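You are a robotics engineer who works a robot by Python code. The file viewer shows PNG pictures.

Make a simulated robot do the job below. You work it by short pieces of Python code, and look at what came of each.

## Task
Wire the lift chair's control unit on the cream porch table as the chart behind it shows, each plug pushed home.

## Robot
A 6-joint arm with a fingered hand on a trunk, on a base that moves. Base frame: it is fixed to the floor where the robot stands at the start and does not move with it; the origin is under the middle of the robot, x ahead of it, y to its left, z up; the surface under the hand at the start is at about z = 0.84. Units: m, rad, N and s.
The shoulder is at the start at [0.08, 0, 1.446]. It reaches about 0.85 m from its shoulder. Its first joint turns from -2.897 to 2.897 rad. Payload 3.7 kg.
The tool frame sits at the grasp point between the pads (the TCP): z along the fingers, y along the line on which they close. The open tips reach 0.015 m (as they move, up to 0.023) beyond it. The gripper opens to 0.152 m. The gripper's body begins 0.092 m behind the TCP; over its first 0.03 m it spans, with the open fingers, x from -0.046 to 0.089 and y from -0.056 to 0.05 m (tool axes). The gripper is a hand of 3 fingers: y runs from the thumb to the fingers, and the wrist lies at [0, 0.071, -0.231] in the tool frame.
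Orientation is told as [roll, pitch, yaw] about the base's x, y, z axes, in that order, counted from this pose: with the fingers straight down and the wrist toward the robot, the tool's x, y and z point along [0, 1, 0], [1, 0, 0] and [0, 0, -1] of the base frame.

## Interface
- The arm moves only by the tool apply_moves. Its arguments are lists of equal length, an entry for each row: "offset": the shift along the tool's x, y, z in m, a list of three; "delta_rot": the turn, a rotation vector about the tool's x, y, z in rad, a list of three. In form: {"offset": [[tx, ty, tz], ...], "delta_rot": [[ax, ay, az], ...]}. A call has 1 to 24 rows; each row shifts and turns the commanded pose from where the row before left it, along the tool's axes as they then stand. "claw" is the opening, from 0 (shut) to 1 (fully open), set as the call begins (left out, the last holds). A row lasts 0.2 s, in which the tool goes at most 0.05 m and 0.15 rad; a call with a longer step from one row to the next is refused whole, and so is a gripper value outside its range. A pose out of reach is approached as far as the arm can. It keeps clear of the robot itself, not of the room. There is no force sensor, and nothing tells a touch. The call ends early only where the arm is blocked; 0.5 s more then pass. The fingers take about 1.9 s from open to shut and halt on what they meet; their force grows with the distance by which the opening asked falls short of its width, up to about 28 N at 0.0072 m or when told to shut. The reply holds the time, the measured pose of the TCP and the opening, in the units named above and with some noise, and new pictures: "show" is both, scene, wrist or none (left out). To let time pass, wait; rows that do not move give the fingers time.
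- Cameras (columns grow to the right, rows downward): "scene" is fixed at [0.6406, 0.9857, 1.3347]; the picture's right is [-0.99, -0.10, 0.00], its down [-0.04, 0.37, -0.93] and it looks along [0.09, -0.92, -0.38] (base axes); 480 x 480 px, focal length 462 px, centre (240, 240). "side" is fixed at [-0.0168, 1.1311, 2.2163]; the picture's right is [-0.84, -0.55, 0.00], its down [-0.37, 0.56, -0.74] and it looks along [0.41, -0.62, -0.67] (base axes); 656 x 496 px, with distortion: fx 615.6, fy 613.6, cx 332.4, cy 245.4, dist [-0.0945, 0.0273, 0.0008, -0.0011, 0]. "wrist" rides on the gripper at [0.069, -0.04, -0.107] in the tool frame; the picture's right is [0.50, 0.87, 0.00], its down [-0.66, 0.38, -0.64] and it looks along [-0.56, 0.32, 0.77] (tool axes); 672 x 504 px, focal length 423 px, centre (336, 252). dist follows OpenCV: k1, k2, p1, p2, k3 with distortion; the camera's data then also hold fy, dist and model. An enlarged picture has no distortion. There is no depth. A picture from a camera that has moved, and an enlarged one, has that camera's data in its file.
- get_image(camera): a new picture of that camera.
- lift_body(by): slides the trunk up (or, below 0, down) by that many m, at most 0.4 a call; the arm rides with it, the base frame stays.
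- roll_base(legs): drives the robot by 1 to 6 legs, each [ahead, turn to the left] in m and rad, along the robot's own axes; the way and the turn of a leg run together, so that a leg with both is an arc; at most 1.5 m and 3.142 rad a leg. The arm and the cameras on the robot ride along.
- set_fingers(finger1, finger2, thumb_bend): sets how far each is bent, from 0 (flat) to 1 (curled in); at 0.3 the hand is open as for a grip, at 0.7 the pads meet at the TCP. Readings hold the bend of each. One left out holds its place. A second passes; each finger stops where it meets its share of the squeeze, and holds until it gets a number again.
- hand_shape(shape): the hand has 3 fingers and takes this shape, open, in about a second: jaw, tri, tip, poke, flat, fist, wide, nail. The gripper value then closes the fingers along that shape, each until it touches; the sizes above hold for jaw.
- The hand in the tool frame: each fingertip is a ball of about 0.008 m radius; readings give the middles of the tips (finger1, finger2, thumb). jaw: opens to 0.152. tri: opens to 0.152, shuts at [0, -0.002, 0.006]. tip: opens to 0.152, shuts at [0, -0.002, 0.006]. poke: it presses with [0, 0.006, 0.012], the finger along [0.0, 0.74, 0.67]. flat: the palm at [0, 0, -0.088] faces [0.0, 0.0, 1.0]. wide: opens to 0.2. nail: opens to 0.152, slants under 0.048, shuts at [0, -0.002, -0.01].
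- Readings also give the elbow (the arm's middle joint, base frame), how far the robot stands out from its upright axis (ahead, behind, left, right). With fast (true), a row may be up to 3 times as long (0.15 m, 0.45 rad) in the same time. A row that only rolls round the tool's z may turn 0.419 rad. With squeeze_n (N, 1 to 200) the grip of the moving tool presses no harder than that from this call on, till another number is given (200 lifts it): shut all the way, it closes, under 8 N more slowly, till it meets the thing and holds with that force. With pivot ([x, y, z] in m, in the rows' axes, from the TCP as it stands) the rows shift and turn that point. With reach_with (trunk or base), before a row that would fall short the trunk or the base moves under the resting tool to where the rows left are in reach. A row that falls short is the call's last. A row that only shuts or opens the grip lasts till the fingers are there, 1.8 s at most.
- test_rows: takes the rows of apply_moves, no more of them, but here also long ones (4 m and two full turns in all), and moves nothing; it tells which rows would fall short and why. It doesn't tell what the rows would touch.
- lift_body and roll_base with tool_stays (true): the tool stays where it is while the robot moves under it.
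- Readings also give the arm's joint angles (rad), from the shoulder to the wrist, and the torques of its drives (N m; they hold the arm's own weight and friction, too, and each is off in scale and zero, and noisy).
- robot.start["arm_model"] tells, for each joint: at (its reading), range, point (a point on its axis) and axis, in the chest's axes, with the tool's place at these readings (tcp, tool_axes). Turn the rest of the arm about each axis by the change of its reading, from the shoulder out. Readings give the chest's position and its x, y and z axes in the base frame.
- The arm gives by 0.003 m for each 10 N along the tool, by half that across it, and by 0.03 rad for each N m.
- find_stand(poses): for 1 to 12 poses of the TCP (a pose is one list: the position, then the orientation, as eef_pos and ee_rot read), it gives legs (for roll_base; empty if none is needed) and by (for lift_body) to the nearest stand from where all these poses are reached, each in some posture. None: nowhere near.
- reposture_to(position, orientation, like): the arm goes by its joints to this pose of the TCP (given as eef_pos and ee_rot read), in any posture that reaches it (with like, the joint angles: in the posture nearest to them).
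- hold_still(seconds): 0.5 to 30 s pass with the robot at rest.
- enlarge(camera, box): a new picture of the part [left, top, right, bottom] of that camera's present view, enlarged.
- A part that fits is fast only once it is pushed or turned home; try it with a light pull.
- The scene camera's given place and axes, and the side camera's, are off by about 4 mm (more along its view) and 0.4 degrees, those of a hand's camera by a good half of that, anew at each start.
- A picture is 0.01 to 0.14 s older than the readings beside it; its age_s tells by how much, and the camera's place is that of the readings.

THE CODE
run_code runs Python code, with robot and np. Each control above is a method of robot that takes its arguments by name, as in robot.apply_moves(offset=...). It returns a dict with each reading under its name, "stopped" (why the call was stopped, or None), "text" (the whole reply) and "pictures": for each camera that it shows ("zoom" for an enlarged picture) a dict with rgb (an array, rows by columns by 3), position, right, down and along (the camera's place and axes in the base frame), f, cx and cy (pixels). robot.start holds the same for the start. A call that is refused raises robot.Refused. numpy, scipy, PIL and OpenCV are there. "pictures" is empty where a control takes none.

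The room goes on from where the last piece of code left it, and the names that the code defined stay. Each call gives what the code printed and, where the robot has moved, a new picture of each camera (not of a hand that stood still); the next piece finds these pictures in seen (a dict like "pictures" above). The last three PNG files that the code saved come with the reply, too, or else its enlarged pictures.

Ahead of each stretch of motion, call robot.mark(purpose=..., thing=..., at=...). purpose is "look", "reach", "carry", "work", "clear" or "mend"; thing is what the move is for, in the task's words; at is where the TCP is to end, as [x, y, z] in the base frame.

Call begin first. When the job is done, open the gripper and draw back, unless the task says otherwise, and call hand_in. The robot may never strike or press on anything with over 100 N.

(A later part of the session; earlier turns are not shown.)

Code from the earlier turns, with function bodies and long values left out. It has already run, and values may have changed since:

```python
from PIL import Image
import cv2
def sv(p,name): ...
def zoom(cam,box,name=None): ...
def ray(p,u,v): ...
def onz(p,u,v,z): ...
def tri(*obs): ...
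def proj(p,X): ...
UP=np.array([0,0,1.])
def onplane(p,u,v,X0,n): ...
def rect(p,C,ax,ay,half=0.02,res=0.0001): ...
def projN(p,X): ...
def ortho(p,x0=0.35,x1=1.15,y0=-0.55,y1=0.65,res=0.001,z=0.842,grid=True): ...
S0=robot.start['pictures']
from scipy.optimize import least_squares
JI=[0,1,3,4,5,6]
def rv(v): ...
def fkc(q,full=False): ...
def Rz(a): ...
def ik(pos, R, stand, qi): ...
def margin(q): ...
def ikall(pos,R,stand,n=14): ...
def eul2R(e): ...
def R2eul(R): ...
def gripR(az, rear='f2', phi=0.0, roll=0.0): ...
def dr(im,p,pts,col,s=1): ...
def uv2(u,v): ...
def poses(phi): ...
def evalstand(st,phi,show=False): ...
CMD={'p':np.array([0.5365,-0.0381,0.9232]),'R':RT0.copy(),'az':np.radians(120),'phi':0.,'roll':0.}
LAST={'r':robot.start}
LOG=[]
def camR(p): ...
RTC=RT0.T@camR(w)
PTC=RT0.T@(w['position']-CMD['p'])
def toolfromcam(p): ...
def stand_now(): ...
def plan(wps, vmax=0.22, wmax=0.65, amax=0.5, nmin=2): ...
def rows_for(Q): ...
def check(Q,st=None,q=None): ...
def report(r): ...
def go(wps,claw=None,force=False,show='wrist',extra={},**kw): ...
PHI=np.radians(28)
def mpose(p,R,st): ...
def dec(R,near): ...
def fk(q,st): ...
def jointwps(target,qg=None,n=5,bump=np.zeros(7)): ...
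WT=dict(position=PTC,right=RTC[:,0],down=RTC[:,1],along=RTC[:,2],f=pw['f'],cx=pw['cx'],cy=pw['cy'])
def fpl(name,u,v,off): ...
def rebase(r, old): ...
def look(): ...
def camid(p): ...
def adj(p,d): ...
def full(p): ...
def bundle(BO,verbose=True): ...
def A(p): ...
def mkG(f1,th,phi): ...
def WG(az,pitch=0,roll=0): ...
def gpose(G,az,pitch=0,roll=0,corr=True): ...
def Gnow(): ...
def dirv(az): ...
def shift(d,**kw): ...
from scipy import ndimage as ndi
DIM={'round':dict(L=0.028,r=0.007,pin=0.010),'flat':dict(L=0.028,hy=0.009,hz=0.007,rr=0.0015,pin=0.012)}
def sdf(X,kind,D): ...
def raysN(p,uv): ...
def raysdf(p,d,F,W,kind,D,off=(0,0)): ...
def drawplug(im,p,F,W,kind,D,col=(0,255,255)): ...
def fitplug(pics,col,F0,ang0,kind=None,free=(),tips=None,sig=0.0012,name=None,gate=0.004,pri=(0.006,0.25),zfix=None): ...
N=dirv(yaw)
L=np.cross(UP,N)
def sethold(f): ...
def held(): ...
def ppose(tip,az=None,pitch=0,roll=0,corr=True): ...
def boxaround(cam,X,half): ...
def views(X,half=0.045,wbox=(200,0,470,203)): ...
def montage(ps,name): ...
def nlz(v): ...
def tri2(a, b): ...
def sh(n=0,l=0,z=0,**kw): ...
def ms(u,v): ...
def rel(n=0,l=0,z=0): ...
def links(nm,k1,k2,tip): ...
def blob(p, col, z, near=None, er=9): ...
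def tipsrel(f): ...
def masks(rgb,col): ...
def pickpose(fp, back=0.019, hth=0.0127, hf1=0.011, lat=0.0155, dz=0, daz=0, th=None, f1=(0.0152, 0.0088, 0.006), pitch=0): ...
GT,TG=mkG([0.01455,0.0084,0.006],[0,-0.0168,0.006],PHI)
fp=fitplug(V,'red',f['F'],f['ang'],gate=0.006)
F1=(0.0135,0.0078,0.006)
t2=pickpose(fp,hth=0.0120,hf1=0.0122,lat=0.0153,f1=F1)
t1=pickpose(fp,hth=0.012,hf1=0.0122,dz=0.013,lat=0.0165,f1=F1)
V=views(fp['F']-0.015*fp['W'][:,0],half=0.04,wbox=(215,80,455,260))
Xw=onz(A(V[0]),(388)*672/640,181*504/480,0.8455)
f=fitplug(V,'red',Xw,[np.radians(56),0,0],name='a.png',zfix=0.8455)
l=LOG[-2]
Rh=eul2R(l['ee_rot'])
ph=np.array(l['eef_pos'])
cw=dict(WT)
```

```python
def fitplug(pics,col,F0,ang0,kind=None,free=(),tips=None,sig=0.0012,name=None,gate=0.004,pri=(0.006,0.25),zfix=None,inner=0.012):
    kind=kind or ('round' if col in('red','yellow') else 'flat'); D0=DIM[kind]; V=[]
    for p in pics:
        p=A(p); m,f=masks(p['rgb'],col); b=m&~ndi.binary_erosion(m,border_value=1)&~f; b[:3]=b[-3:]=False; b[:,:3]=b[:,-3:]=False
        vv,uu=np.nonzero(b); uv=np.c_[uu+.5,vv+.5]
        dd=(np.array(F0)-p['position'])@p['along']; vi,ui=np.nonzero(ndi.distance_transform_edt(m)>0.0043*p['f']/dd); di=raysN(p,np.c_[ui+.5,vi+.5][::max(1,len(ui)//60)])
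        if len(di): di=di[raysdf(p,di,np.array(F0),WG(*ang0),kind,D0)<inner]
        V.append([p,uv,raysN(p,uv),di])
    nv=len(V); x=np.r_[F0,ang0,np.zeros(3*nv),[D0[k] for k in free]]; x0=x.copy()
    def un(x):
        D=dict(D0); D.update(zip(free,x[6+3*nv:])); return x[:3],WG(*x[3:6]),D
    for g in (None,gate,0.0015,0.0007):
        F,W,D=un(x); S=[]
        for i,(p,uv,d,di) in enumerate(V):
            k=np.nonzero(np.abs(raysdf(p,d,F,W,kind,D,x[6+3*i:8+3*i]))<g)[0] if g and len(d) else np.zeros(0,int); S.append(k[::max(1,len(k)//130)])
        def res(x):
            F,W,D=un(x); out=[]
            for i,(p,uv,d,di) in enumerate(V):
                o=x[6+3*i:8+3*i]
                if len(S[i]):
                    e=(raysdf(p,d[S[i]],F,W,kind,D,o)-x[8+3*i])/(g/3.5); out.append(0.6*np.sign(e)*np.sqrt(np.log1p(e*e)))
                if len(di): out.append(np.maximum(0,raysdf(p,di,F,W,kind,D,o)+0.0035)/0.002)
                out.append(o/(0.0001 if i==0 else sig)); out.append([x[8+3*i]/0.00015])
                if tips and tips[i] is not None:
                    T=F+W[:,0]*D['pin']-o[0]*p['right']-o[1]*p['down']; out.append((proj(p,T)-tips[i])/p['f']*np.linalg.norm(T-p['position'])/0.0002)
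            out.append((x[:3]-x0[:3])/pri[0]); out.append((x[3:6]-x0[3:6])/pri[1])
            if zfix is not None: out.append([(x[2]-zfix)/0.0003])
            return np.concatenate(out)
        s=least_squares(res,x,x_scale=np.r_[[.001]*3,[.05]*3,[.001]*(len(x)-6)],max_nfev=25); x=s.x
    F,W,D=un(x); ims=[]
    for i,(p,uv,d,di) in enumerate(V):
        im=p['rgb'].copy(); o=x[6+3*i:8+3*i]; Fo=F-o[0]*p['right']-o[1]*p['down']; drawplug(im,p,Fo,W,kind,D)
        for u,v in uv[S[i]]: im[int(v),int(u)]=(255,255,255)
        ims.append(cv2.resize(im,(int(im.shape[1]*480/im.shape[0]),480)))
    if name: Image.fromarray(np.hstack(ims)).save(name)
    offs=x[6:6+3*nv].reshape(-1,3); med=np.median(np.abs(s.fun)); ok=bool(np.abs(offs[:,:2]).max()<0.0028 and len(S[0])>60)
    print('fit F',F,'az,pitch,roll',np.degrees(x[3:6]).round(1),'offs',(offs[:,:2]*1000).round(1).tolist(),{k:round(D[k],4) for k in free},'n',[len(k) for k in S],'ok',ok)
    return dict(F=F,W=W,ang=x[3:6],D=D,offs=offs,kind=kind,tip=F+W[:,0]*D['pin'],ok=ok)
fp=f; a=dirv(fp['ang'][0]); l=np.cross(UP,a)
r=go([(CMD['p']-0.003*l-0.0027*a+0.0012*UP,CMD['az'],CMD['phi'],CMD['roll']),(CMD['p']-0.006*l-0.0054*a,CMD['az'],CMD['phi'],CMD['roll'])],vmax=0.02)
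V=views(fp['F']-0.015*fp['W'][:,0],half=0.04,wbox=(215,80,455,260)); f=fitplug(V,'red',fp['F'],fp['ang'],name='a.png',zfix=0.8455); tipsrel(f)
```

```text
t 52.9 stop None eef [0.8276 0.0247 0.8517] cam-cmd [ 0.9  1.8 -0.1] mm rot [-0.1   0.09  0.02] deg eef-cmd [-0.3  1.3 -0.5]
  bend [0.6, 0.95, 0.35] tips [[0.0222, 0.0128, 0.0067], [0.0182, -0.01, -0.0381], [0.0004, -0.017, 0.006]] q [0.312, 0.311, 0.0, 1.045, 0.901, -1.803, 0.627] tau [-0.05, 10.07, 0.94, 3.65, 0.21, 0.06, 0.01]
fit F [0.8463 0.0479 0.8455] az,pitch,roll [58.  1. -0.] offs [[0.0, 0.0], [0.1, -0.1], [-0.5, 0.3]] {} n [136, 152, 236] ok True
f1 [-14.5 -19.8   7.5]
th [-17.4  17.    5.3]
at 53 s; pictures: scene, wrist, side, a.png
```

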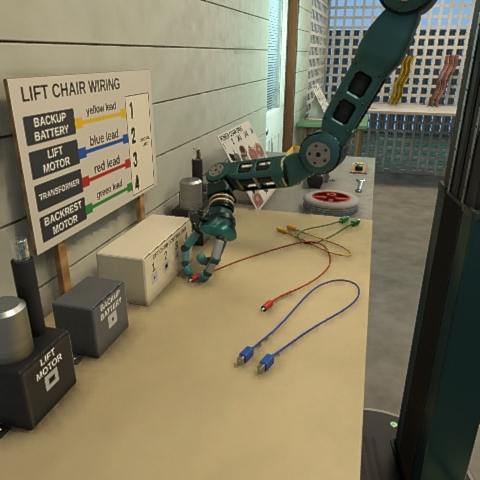

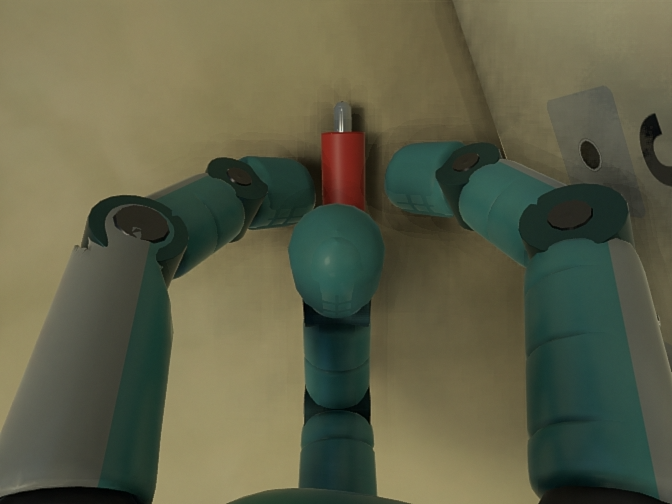

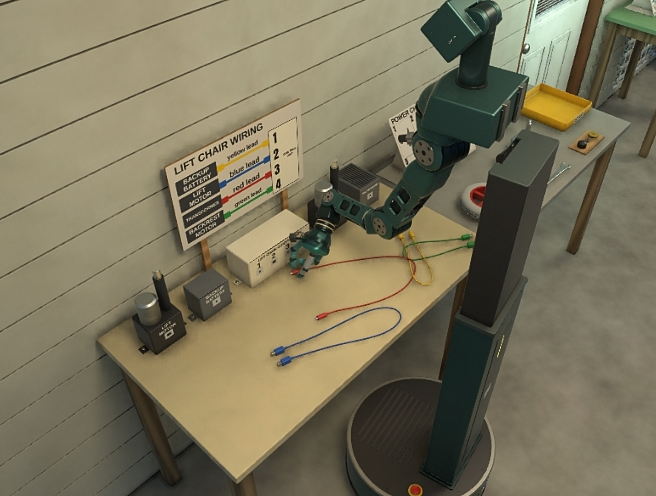

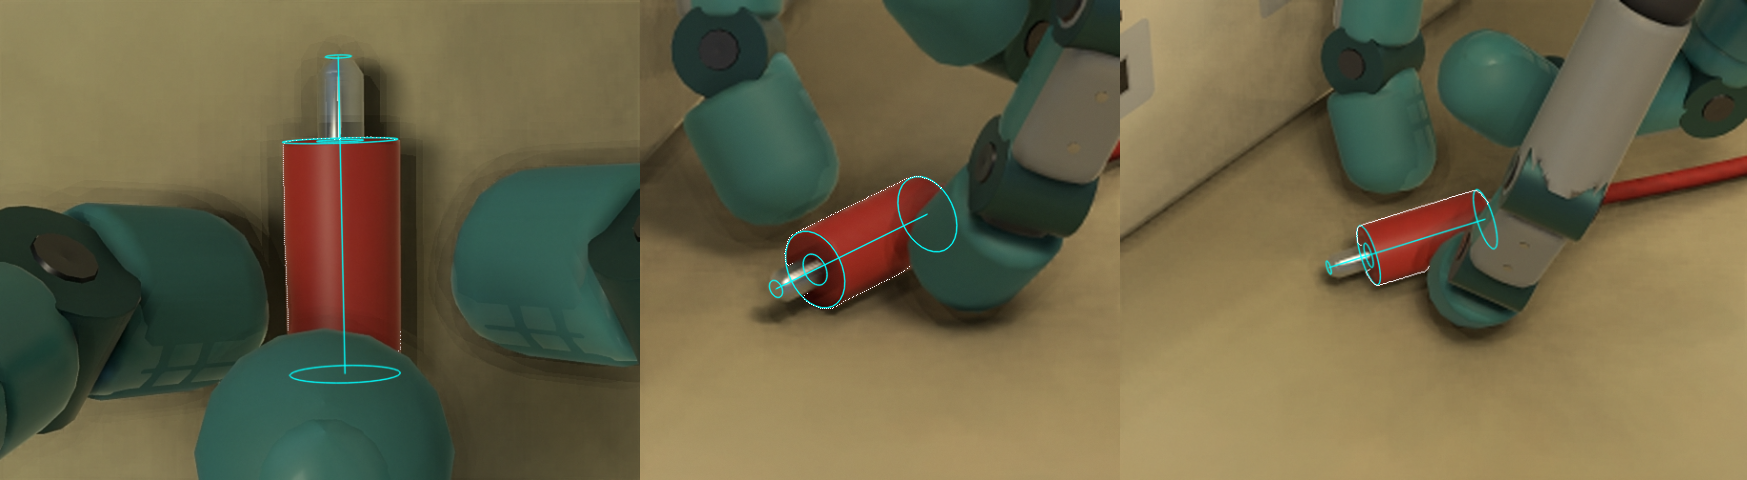

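```python
r=robot.set_fingers(finger1=0.73); report(r); look()
V=views(fp['F']-0.015*fp['W'][:,0],half=0.04,wbox=(215,80,455,260)); f=fitplug(V,'red',f['F'],f['ang'],name='a.png'); tipsrel(f)
```

```text
t 54.2 stop None eef [0.8286 0.0245 0.8531] eef-cmd [0.7 1.1 0.9]
  bend [0.71, 0.95, 0.35] tips [[0.0072, 0.0039, 0.0054], [0.0182, -0.01, -0.0381], [0.0001, -0.0197, 0.0063]] q [0.312, 0.311, 0.0, 1.047, 0.901, -1.801, 0.625] tau [-1.11, 7.42, 1.01, 3.04, 0.19, -0.43, 0.25]
cam-cmd [1.2 1.8 0.9] rot [-0.18 -0.2  -0.04]
fit F [0.8442 0.0472 0.8471] az,pitch,roll [43.   4.1 -0. ] offs [[0.0, -0.0], [0.7, -0.7], [-0.6, 0.4]] {} n [191, 176, 160] ok True
f1 [-17.9 -11.3   4.8]
th [-18.2  13.4   5.9]
at 54 s; pictures: scene, wrist, side, a.png
```

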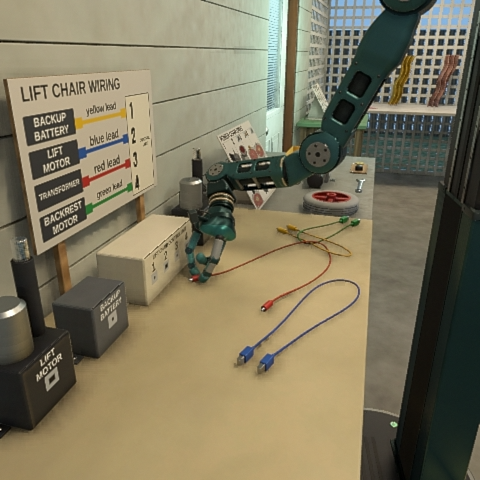

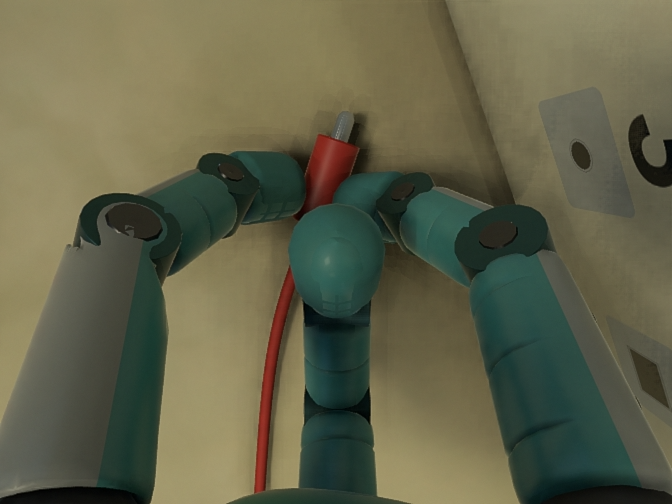

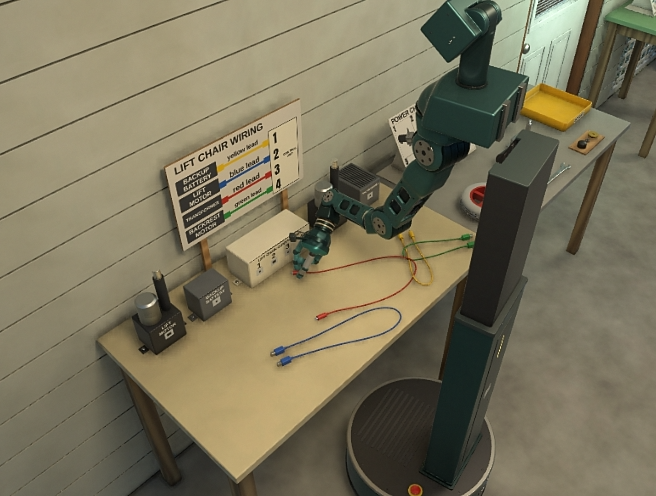

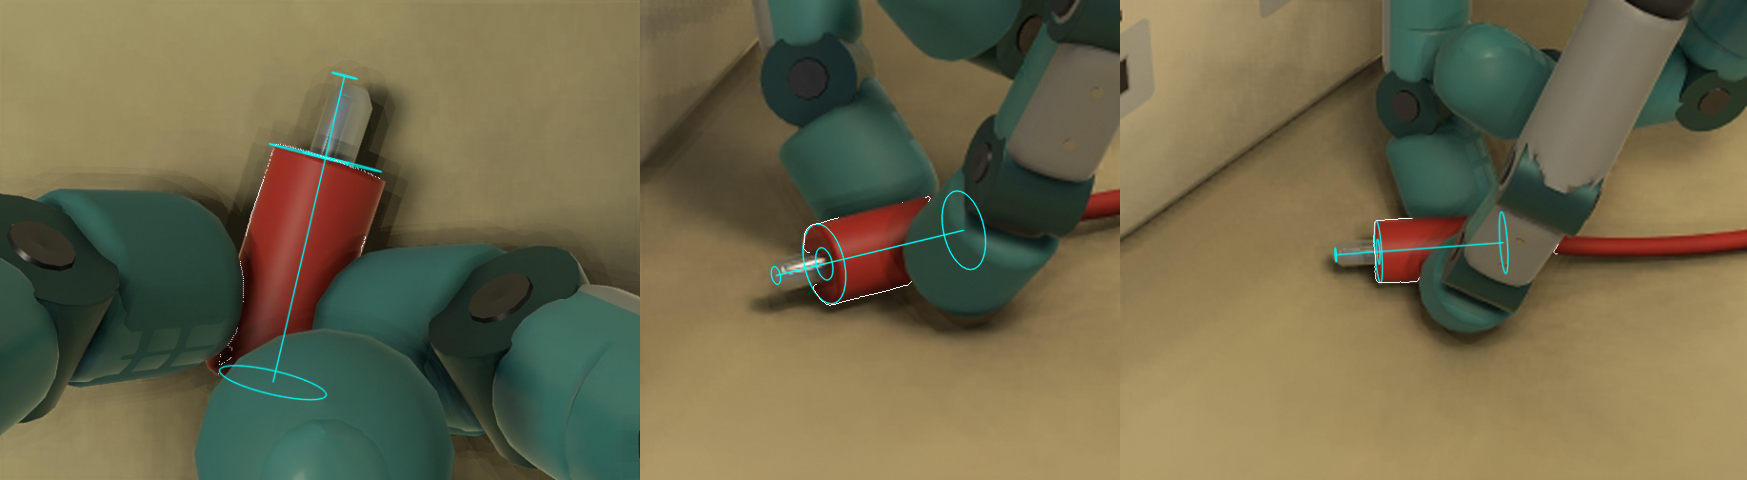

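```python
f=fitplug(V,'red',f['F'],f['ang'],tips=[(370,87),(135,276),None]); sethold(f)
S3=np.array([0.8859,0.0131,0.8890])
robot.mark(purpose='carry',thing='red lead plug',at=(S3-0.04*N).tolist())
t=ppose(S3-0.02*N); up=(CMD['p']+[-0.002,0,0.022],CMD['az']-0.1,CMD['phi'],CMD['roll']); print(np.degrees(t[1:]),check(plan([up,t])))
r=go([up,t],vmax=0.06,wmax=0.5)
V=views(S3-0.02*N,half=0.04,wbox=(215,10,455,190)); F,ang=held(); f=fitplug(V[:2],'red',F,ang,name='b.png'); tipsrel(f); montage(V[:2],'a.png')
```

```text
fit F [0.8444 0.0468 0.8459] az,pitch,roll [39.2  1.9 -0. ] offs [[0.0, 0.0], [0.8, 0.0], [-0.0, 1.0]] {} n [183, 178, 159] ok True
[ 7.3963 25.9437 -1.0839] {'n': 9, 'margin': 0.183, 'err': 0.0, 'jump': 0.14, 'q': array([ 0.22, -0.05,  1.71,  0.89, -1.21,  1.45])}
t 56.8 stop None eef [0.8289 0.0154 0.8978] cam-cmd [1.6 1.9 2.4] mm rot [-0.12 -0.43  0.24] deg eef-cmd [-0.8  1.7  1.5]
  bend [0.71, 0.95, 0.35] tips [[0.0055, 0.0036, 0.0044], [0.0182, -0.01, -0.0381], [0.0001, -0.0197, 0.0063]] q [0.202, -0.061, 0.0, 1.714, 0.89, -1.199, 1.452] tau [-0.82, 5.23, 1.61, 5.34, 0.67, 0.4, 0.01]
fit F [0.8572 0.0182 0.8894] az,pitch,roll [-11.5   1.3   0.1] offs [[0.0, 0.0], [-0.4, 0.0]] {} n [155, 197] ok True
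f1 [-18.5 -11.8   7.2]
th [-19.2  12.2   8.1]
at 57 s; pictures: scene, wrist, side, b.png, a.png
```

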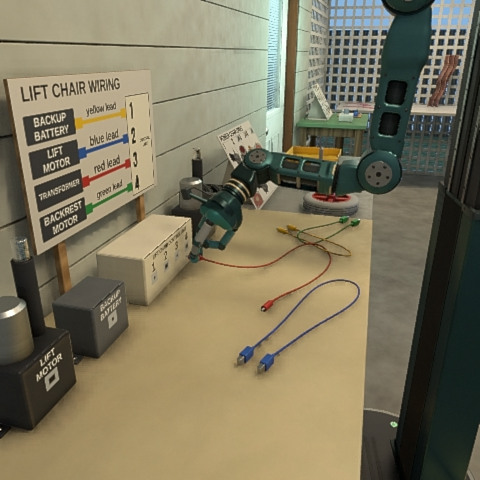

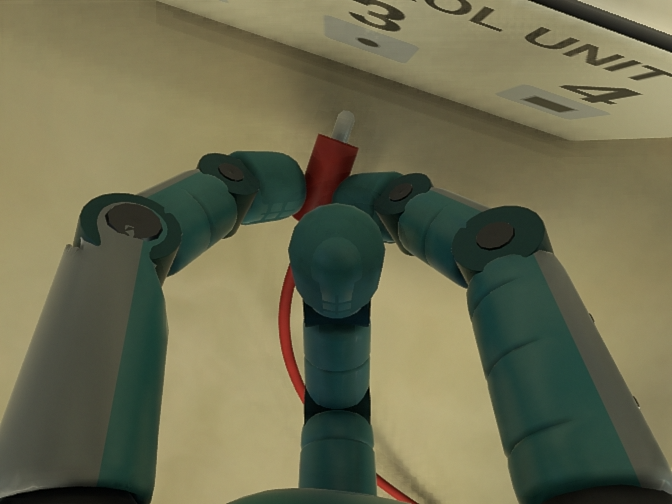

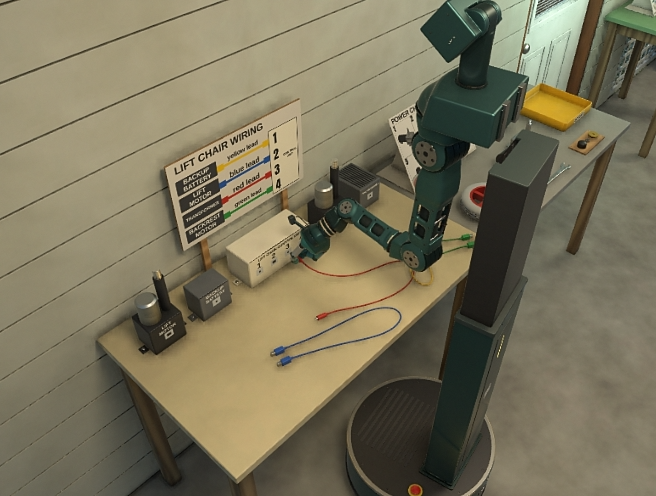

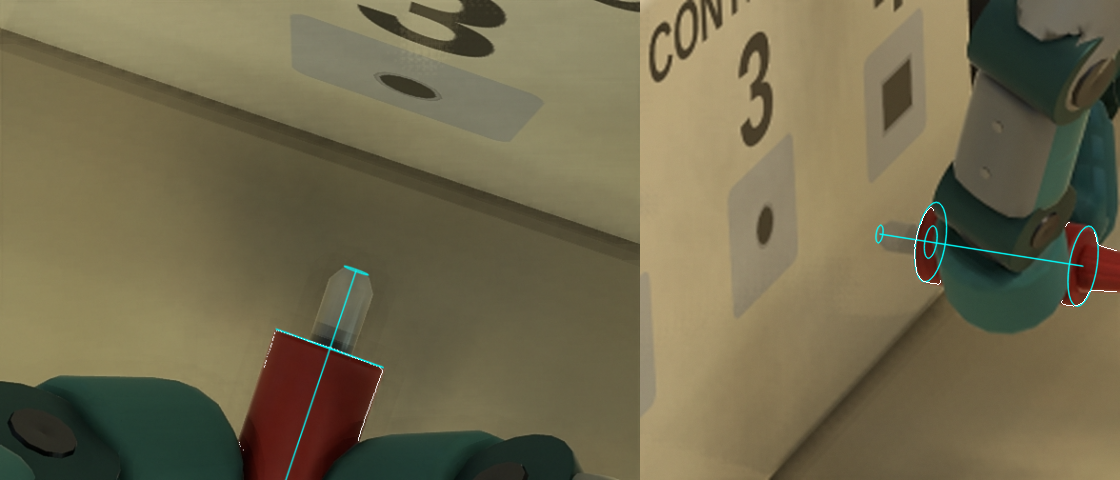

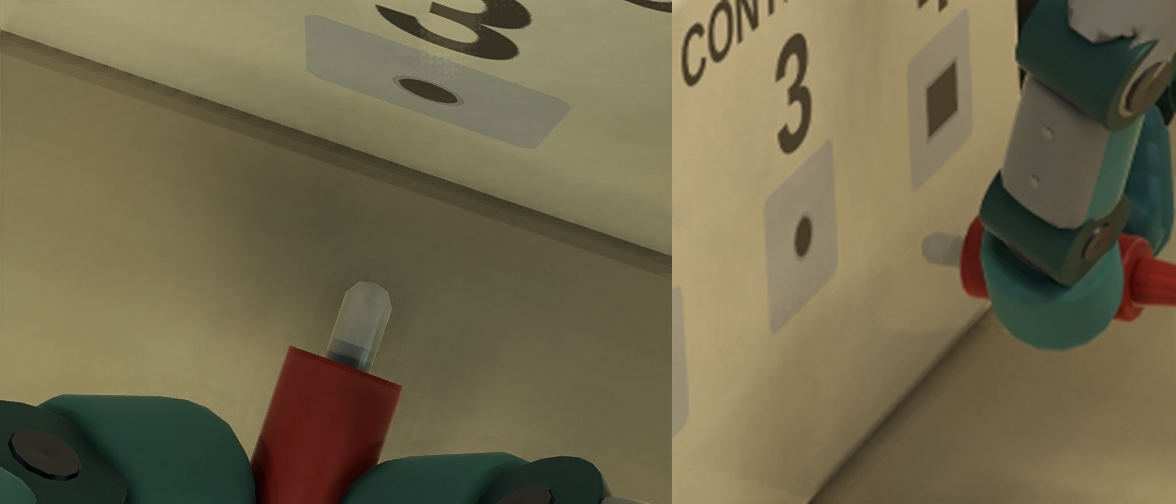

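```python
def hole(p,X,rad=0.009):
    p=A(p); u,v=proj(p,X); g=cv2.GaussianBlur(p['rgb'].astype('f4').mean(2),(0,0),1)
    H,W_=g.shape; vv,uu=np.mgrid[:H,:W_]; d=raysN(p,np.c_[uu.ravel()+.5,vv.ravel()+.5]); t=((X-p['position'])@N)/(d@N); Q=p['position']+d*t[:,None]-X
    reg=((np.abs(Q@L)<0.013)&(np.abs(Q[:,2])<0.011)).reshape(H,W_)|(np.hypot(uu-u,vv-v)<0.003*p['f']/np.linalg.norm(X-p['position']))
    lo,hi=np.percentile(g[reg],2),np.percentile(g[reg],65); lab,n=ndi.label(reg&(g<(lo+hi)/2))
    best=min((np.hypot(*(np.array(ndi.center_of_mass(lab==i))[::-1]-[u,v]))-0.3*np.sqrt((lab==i).sum()),i) for i in range(1,n+1) if (lab==i).sum()>40)[1]
    c=ndi.center_of_mass(lab==best); return c[1]+.5,c[0]+.5
def offcam(p,o):
    q=A(p); q['position']=q['position']+o[0]*q['right']+o[1]*q['down']; return q
def gap(V,f,X,hw=None,hc=None):
    hw=hw or hole(V[0],X); hc=hc or hole(V[1],X)
    Sx,e=tri2((A(V[0]),*hw),(offcam(V[1],f['offs'][1]),*hc)); d=nlz(Sx-f['tip']); print('hole px',np.round(hw,1),np.round(hc,1),'socket',Sx,'miss',round(e*1000,2),'socket - tip (n,l,z)',d.round(2)); return Sx,d
f=fitplug(V[:2],'red',f['F'],f['ang'],tips=[(373,283),ms(923,246)]); Sx,d=gap(V,f,S3); sethold(f)
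robot.mark(purpose='work',thing='red lead plug into socket 3',at=(CMD['p']+0.028*N).tolist())
t=ppose(Sx-0.0015*N); t0=ppose(Sx-0.007*N)
r=go([t0,t],vmax=0.025)
V=views(S3-0.02*N,half=0.035,wbox=(265,60,425,180)); F,ang=held(); f=fitplug(V[:2],'red',F,ang); tipsrel(f); montage(V[:2],'a.png')
```

```text
fit F [0.8572 0.0182 0.8896] az,pitch,roll [-11.4   1.3   0.1] offs [[0.0, 0.0], [-0.4, -0.1]] {} n [155, 197] ok True
hole px [428.4  91.1] [125.1 225.5] socket [0.8871 0.0132 0.889 ] miss 0.18 socket - tip (n,l,z) [20.86  0.49 -0.77]
t 58.1 stop None eef [0.849  0.0117 0.8968] cam-cmd [0.9 2.1 0.5] mm rot [ 0.29 -0.19  0.05] deg eef-cmd [-0.1  1.8  0.5]
  bend [0.71, 0.95, 0.35] tips [[0.0055, 0.0036, 0.0044], [0.0182, -0.01, -0.0381], [0.0001, -0.0197, 0.0063]] q [0.211, 0.023, 0.0, 1.63, 0.894, -1.241, 1.454] tau [-0.64, 6.62, 0.75, 4.85, 0.59, 0.32, -0.03]
fit F [0.8756 0.0153 0.8881] az,pitch,roll [-10.4  -0.5   0.4] offs [[-0.0, -0.0], [1.2, 0.1]] {} n [158, 154] ok True
f1 [-18.5 -11.8   5.9]
th [-19.3  12.1   6.8]
at 58 s; pictures: scene, wrist, side, a.png
```

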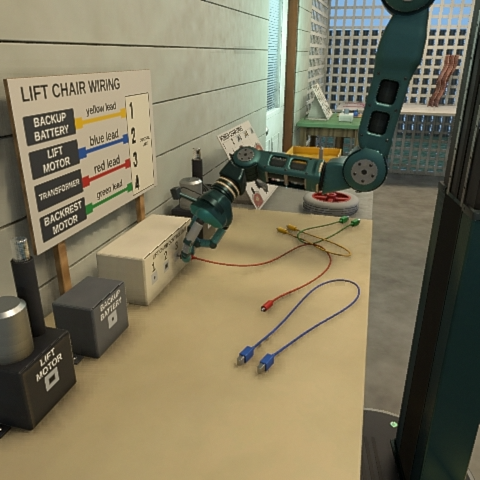

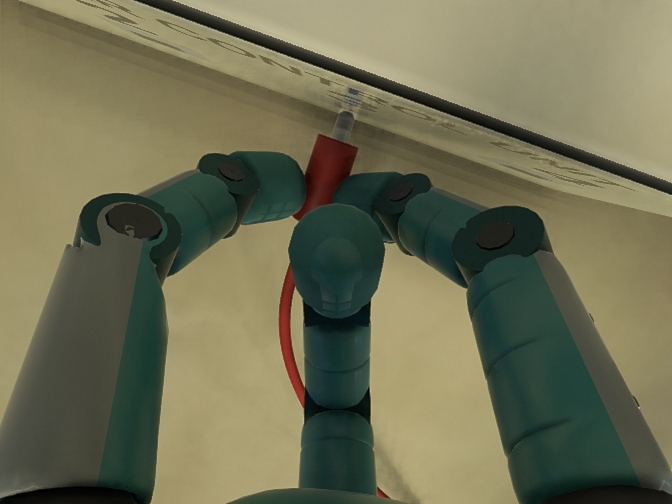

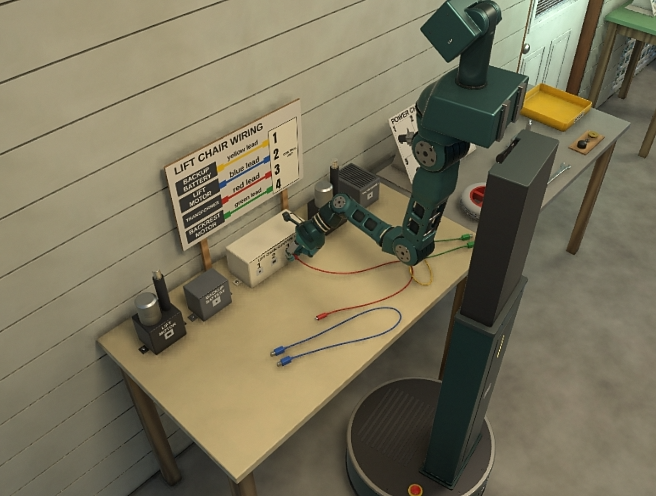

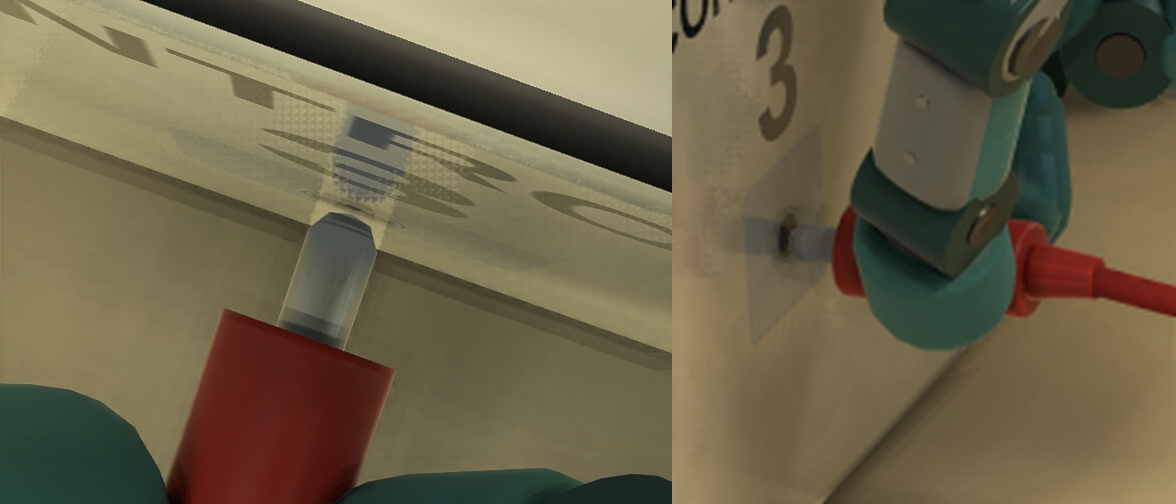

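```python
def pushstep(n,l=0,z=0,X=None,col='red',vmax=0.012,wbox=(265,80,425,200)):
    global V
    p0=LAST['p'].copy(); r=sh(n,l,z,vmax=vmax); print('moved',nlz(LAST['p']-p0).round(1))
    V=views(X-0.02*N,half=0.035,wbox=wbox); montage(V[:2],'a.png')
pushstep(4.5,0,0.2,X=S3)
```

```text
t 58.8 stop None eef [0.8508 0.0101 0.8973] cam-cmd [-1.2  2.2  0.9] mm rot [ 0.27 -0.15  0.18] deg eef-cmd [-2.7  0.9  0.8]
  bend [0.71, 0.95, 0.35] tips [[0.006, 0.0025, 0.0047], [0.0182, -0.01, -0.0381], [0.0001, -0.0197, 0.0063]] q [0.211, 0.031, 0.0, 1.618, 0.894, -1.241, 1.452] tau [0.51, 8.66, 0.99, 5.59, 0.55, 0.68, -0.26]
moved [ 2.4 -0.3  0.6]
at 59 s; pictures: scene, wrist, side, a.png
```

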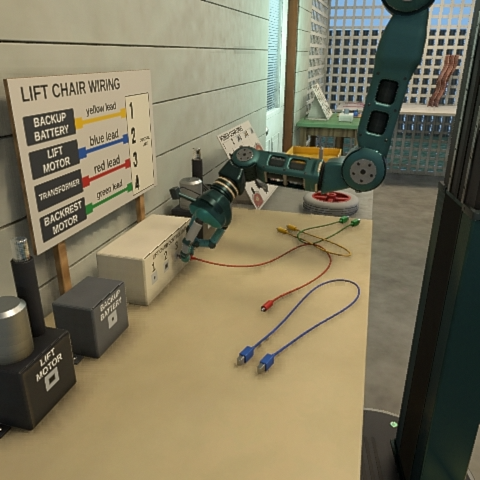

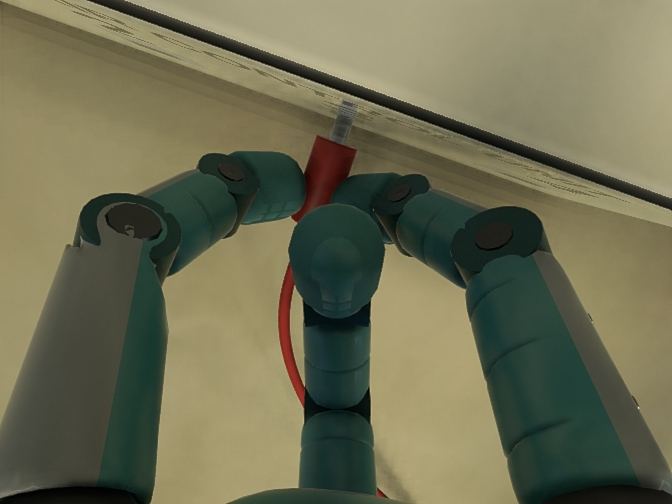

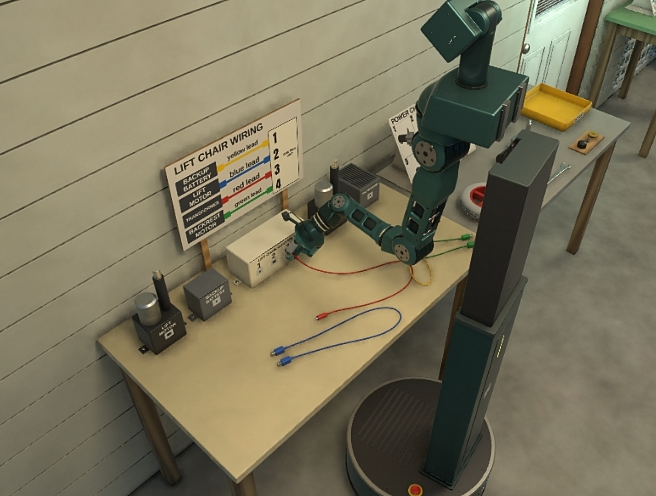

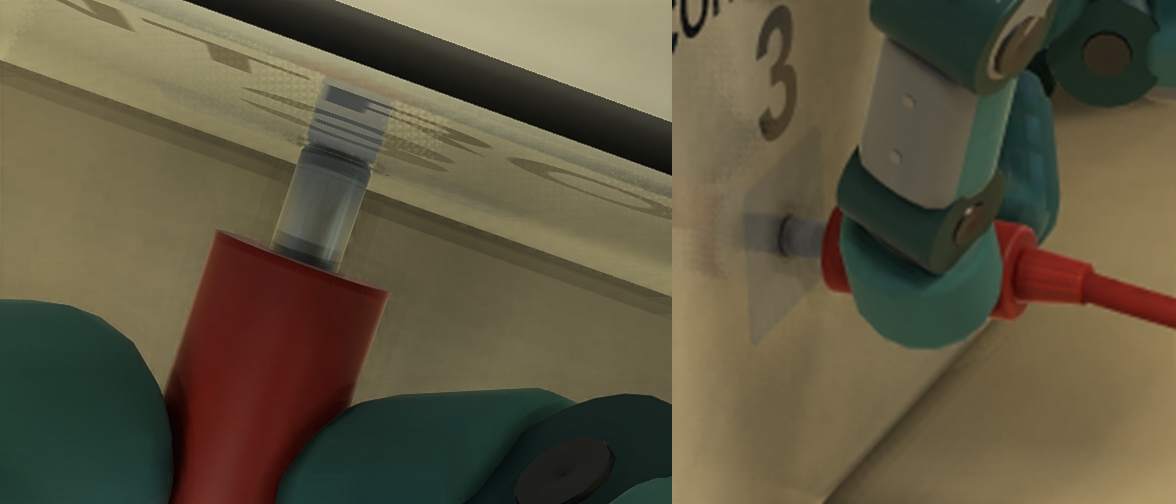

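```python
def jac(l):
    q=np.array(l['joint angles']); p,R,pts,axs=fkc(q,True); Rb=Rz(l['robot x, y, heading'][2]); pt=p+R@GT
    return Rb@np.cross(axs,pt-pts).T
def force(l1,l0,d=None):
    J=jac(l1); dt=(np.array(l1['joint torques'])-np.array(l0['joint torques']))[JI]; w=1/np.array([0.6,0.8,0.5,0.12,0.12,0.08])
    F=np.linalg.lstsq(J.T*w[:,None],dt*w,rcond=None)[0]; a=(J.T@N)*w
    print('dtau',dt.round(2),'per N along n',(J.T@N).round(3),'F(n,l,z)',(nlz(F)/1000).round(1),'n only',round(a@(dt*w)/(a@a),1))
force(LOG[-1],LOG[-2]); REF=LOG[-2]
F,ang=held(); f=fitplug(V[:2],'red',F,ang); tipsrel(f); print(nlz(f['tip']-Sx))
```

```text
dtau [ 1.15  2.04  0.74 -0.04  0.36 -0.23] per N along n [ 0.089  0.551  0.211  0.     0.203 -0.085] F(n,l,z) [ 0.7 -1.5  2.4] n only 2.3
fit F [0.877  0.0151 0.8889] az,pitch,roll [-10.1   2.2   0.3] offs [[-0.0, -0.0], [1.5, -0.1]] {} n [153, 156] ok True
f1 [-16.5 -11.1   6.7]
th [-18.   11.9   7.5]
[-0.8547  0.1323  0.1811]
at 59 s; pictures: none, as the robot has not moved
```

```python
pushstep(2.5,0,-0.4,X=S3); force(LOG[-1],REF)
F,ang=held(); f=fitplug(V[:2],'red',F,ang); tipsrel(f); print(nlz(f['tip']-Sx))
```

```text
t 59.3 stop None eef [0.8528 0.0102 0.8965] cam-cmd [-0.8  0.1  0.8] mm rot [ 0.17 -0.11  0.2 ] deg eef-cmd [-3.2  1.5  0.4]
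  bend [0.71, 0.95, 0.35] tips [[0.006, 0.0025, 0.0047], [0.0182, -0.01, -0.0381], [0.0001, -0.0197, 0.0063]] q [0.213, 0.038, 0.0, 1.607, 0.895, -1.241, 1.45] tau [0.13, 9.18, 0.82, 6.73, 0.58, 1.0, -0.4]
moved [ 3.3 -2.  -0.5]
dtau [ 0.77  2.56  1.88 -0.01  0.68 -0.37] per N along n [ 0.088  0.552  0.213  0.001  0.203 -0.085] F(n,l,z) [ 1.4 -2.   4. ] n only 4.0
fit F [0.8791 0.0131 0.8882] az,pitch,roll [-9.4  3.   0.2] offs [[-0.0, -0.0], [0.9, -0.3]] {} n [148, 157] ok True
f1 [-15.6 -11.2   7. ]
th [-16.8  11.7   7.8]
[ 1.526  -1.4267 -0.3203]
at 59 s; pictures: scene, wrist, side, a.png
```

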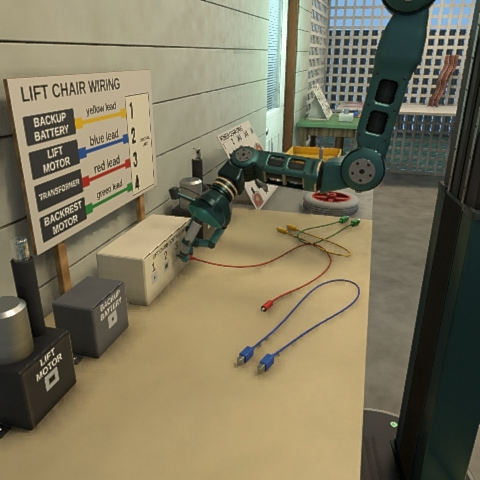

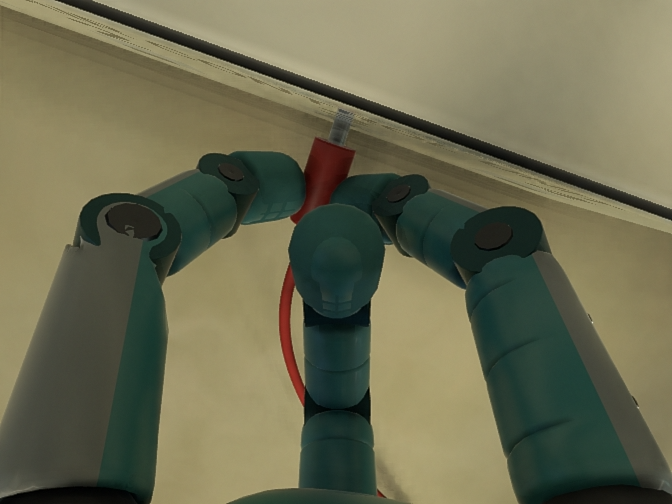

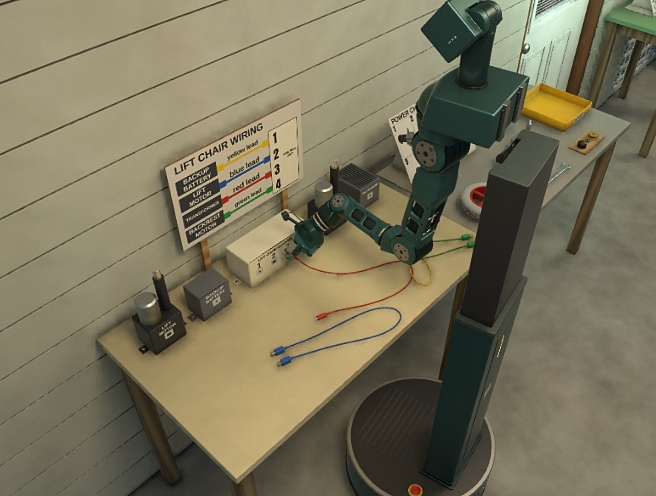

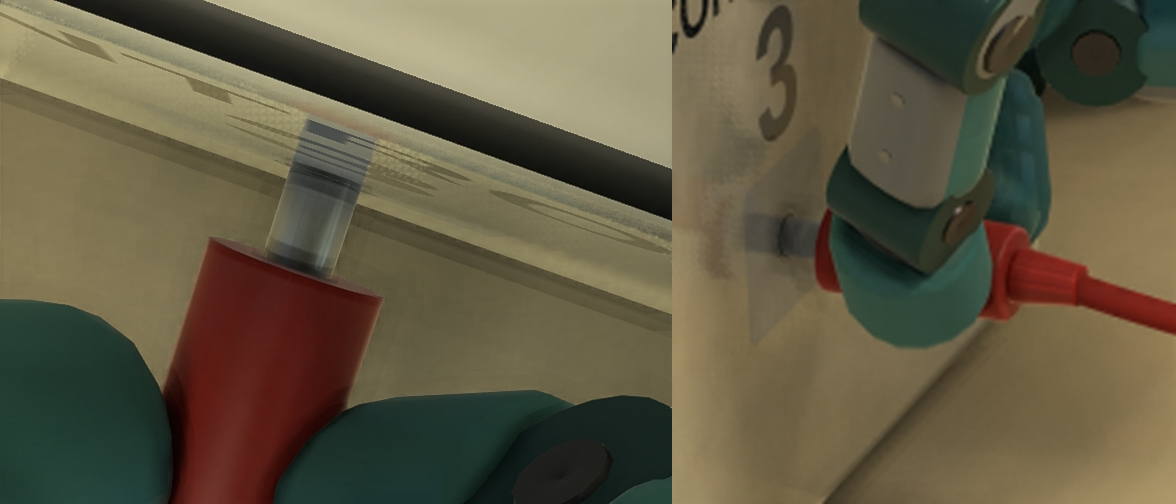

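```python
pushstep(3,0,-0.4,X=S3,vmax=0.02); force(LOG[-1],REF)
F,ang=held(); f=fitplug(V[:2],'red',F,ang); tipsrel(f); print(nlz(f['tip']-Sx))
```

```text
t 60.2 stop None eef [0.8561 0.0089 0.8957] cam-cmd [-0.9  1.2  1.6] mm rot [ 0.2 -0.   0.2] deg eef-cmd [-2.8  0.7 -0. ]
  bend [0.71, 0.95, 0.35] tips [[0.0053, 0.0031, 0.0053], [0.0182, -0.01, -0.0381], [-0.0006, -0.0216, 0.007]] q [0.213, 0.051, 0.0, 1.595, 0.894, -1.241, 1.45] tau [-0.2, 10.37, 0.53, 7.05, 0.74, 1.3, -0.58]
moved [2.7 1.2 0.3]
dtau [ 0.44  3.75  2.2   0.15  0.98 -0.55] per N along n [ 0.088  0.551  0.212  0.001  0.203 -0.085] F(n,l,z) [ 3.6 -0.9  3.6] n only 5.6
fit F [0.8799 0.0143 0.8887] az,pitch,roll [-11.2   3.5   0.2] offs [[-0.0, -0.0], [1.1, -0.4]] {} n [133, 139] ok True
f1 [-13.7 -12.3   6. ]
th [-15.2  13.1   7.2]
[ 2.1327 -0.3533  0.2654]
at 60 s; pictures: scene, wrist, side, a.png
```

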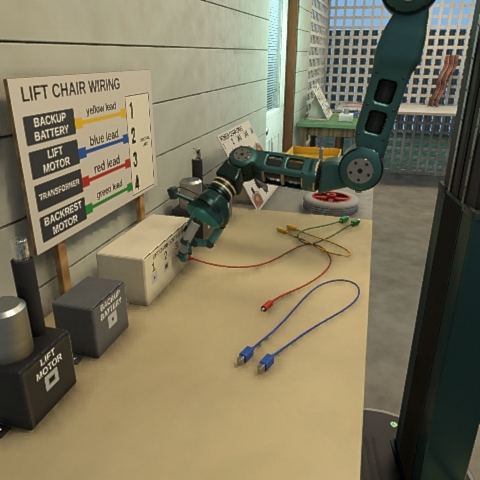

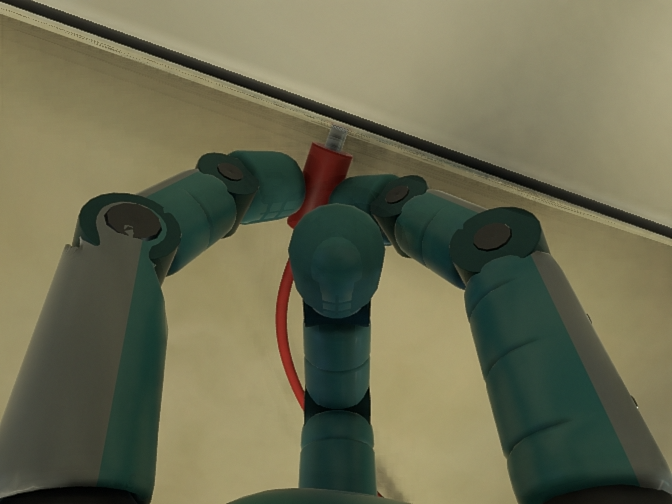

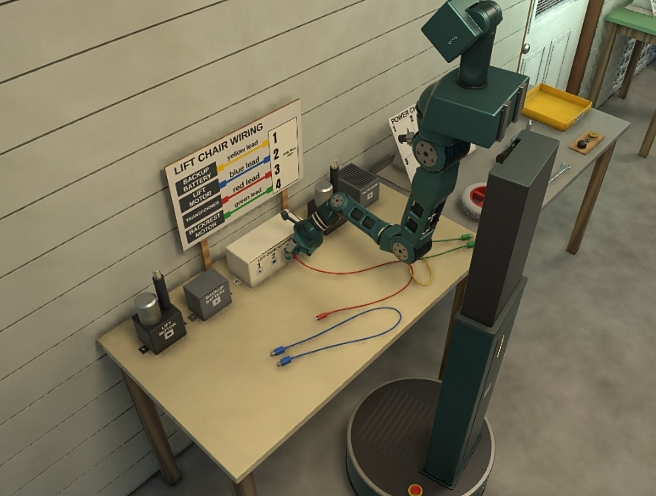

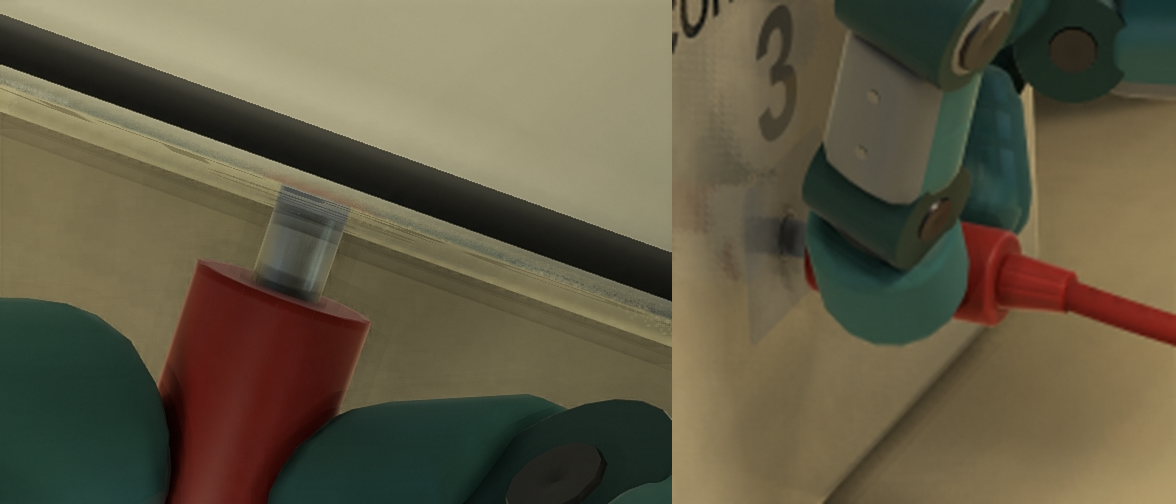

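```python
robot.mark(purpose='mend',thing='red lead plug',at=(CMD['p']-0.022*N).tolist())
r=sh(-6,0,0,vmax=0.02); force(LOG[-1],REF); V=views(S3-0.02*N,half=0.035,wbox=(265,80,425,200)); montage(V[:2],'b.png')
r=sh(-16,0,0,vmax=0.03); force(LOG[-1],REF)
V=views(S3-0.03*N,half=0.04,wbox=(215,40,455,220)); F,ang=held(); f=fitplug(V[:2],'red',F-0.004*N,ang,name='a.png'); tipsrel(f)
```

```text
t 60.9 stop None eef [0.8539 0.0098 0.896 ] cam-cmd [2.8 0.2 1.3] mm rot [ 0.06 -0.33 -0.03] deg eef-cmd [0.9 0.6 0.3]
  bend [0.71, 0.95, 0.35] tips [[0.0059, 0.0025, 0.0053], [0.0182, -0.01, -0.0381], [-0.0006, -0.0197, 0.0074]] q [0.211, 0.035, 0.0, 1.613, 0.894, -1.236, 1.449] tau [-1.07, 4.63, 1.04, 4.96, 0.67, -0.16, 0.26]
dtau [-0.43 -1.99  0.11  0.08 -0.48  0.29] per N along n [ 0.089  0.551  0.211  0.     0.202 -0.085] F(n,l,z) [-3.6 -0.4  1.6] n only -2.7
t 61.9 stop None eef [0.8376 0.0153 0.8962] cam-cmd [0.4 1.9 1. ] mm rot [ 0.1  -0.16  0.19] deg eef-cmd [0.3 3.3 0.5]
  bend [0.75, 0.95, 0.67] tips [[-0.0027, -0.0018, 0.0003], [0.0182, -0.01, -0.0381], [-0.0001, -0.0162, 0.0046]] q [0.208, -0.014, 0.0, 1.669, 0.892, -1.241, 1.457] tau [-0.25, 6.32, 1.08, 5.26, 0.57, 0.29, 0.01]
dtau [ 0.39 -0.3   0.41 -0.02 -0.03  0.04] per N along n [ 0.091  0.551  0.21  -0.001  0.203 -0.085] F(n,l,z) [-1.4 -1.1  1.8] n only -0.2
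fit F [0.879  0.0132 0.8863] az,pitch,roll [-9.8  8.8  0.2] offs [[-0.0, 0.0], [-0.0, 0.2]] {} n [143, 259] ok True
f1 [-40.9  -3.9  15.9]
th [-34.8  10.   14.9]
at 62 s; pictures: scene, wrist, side, b.png, a.png
```

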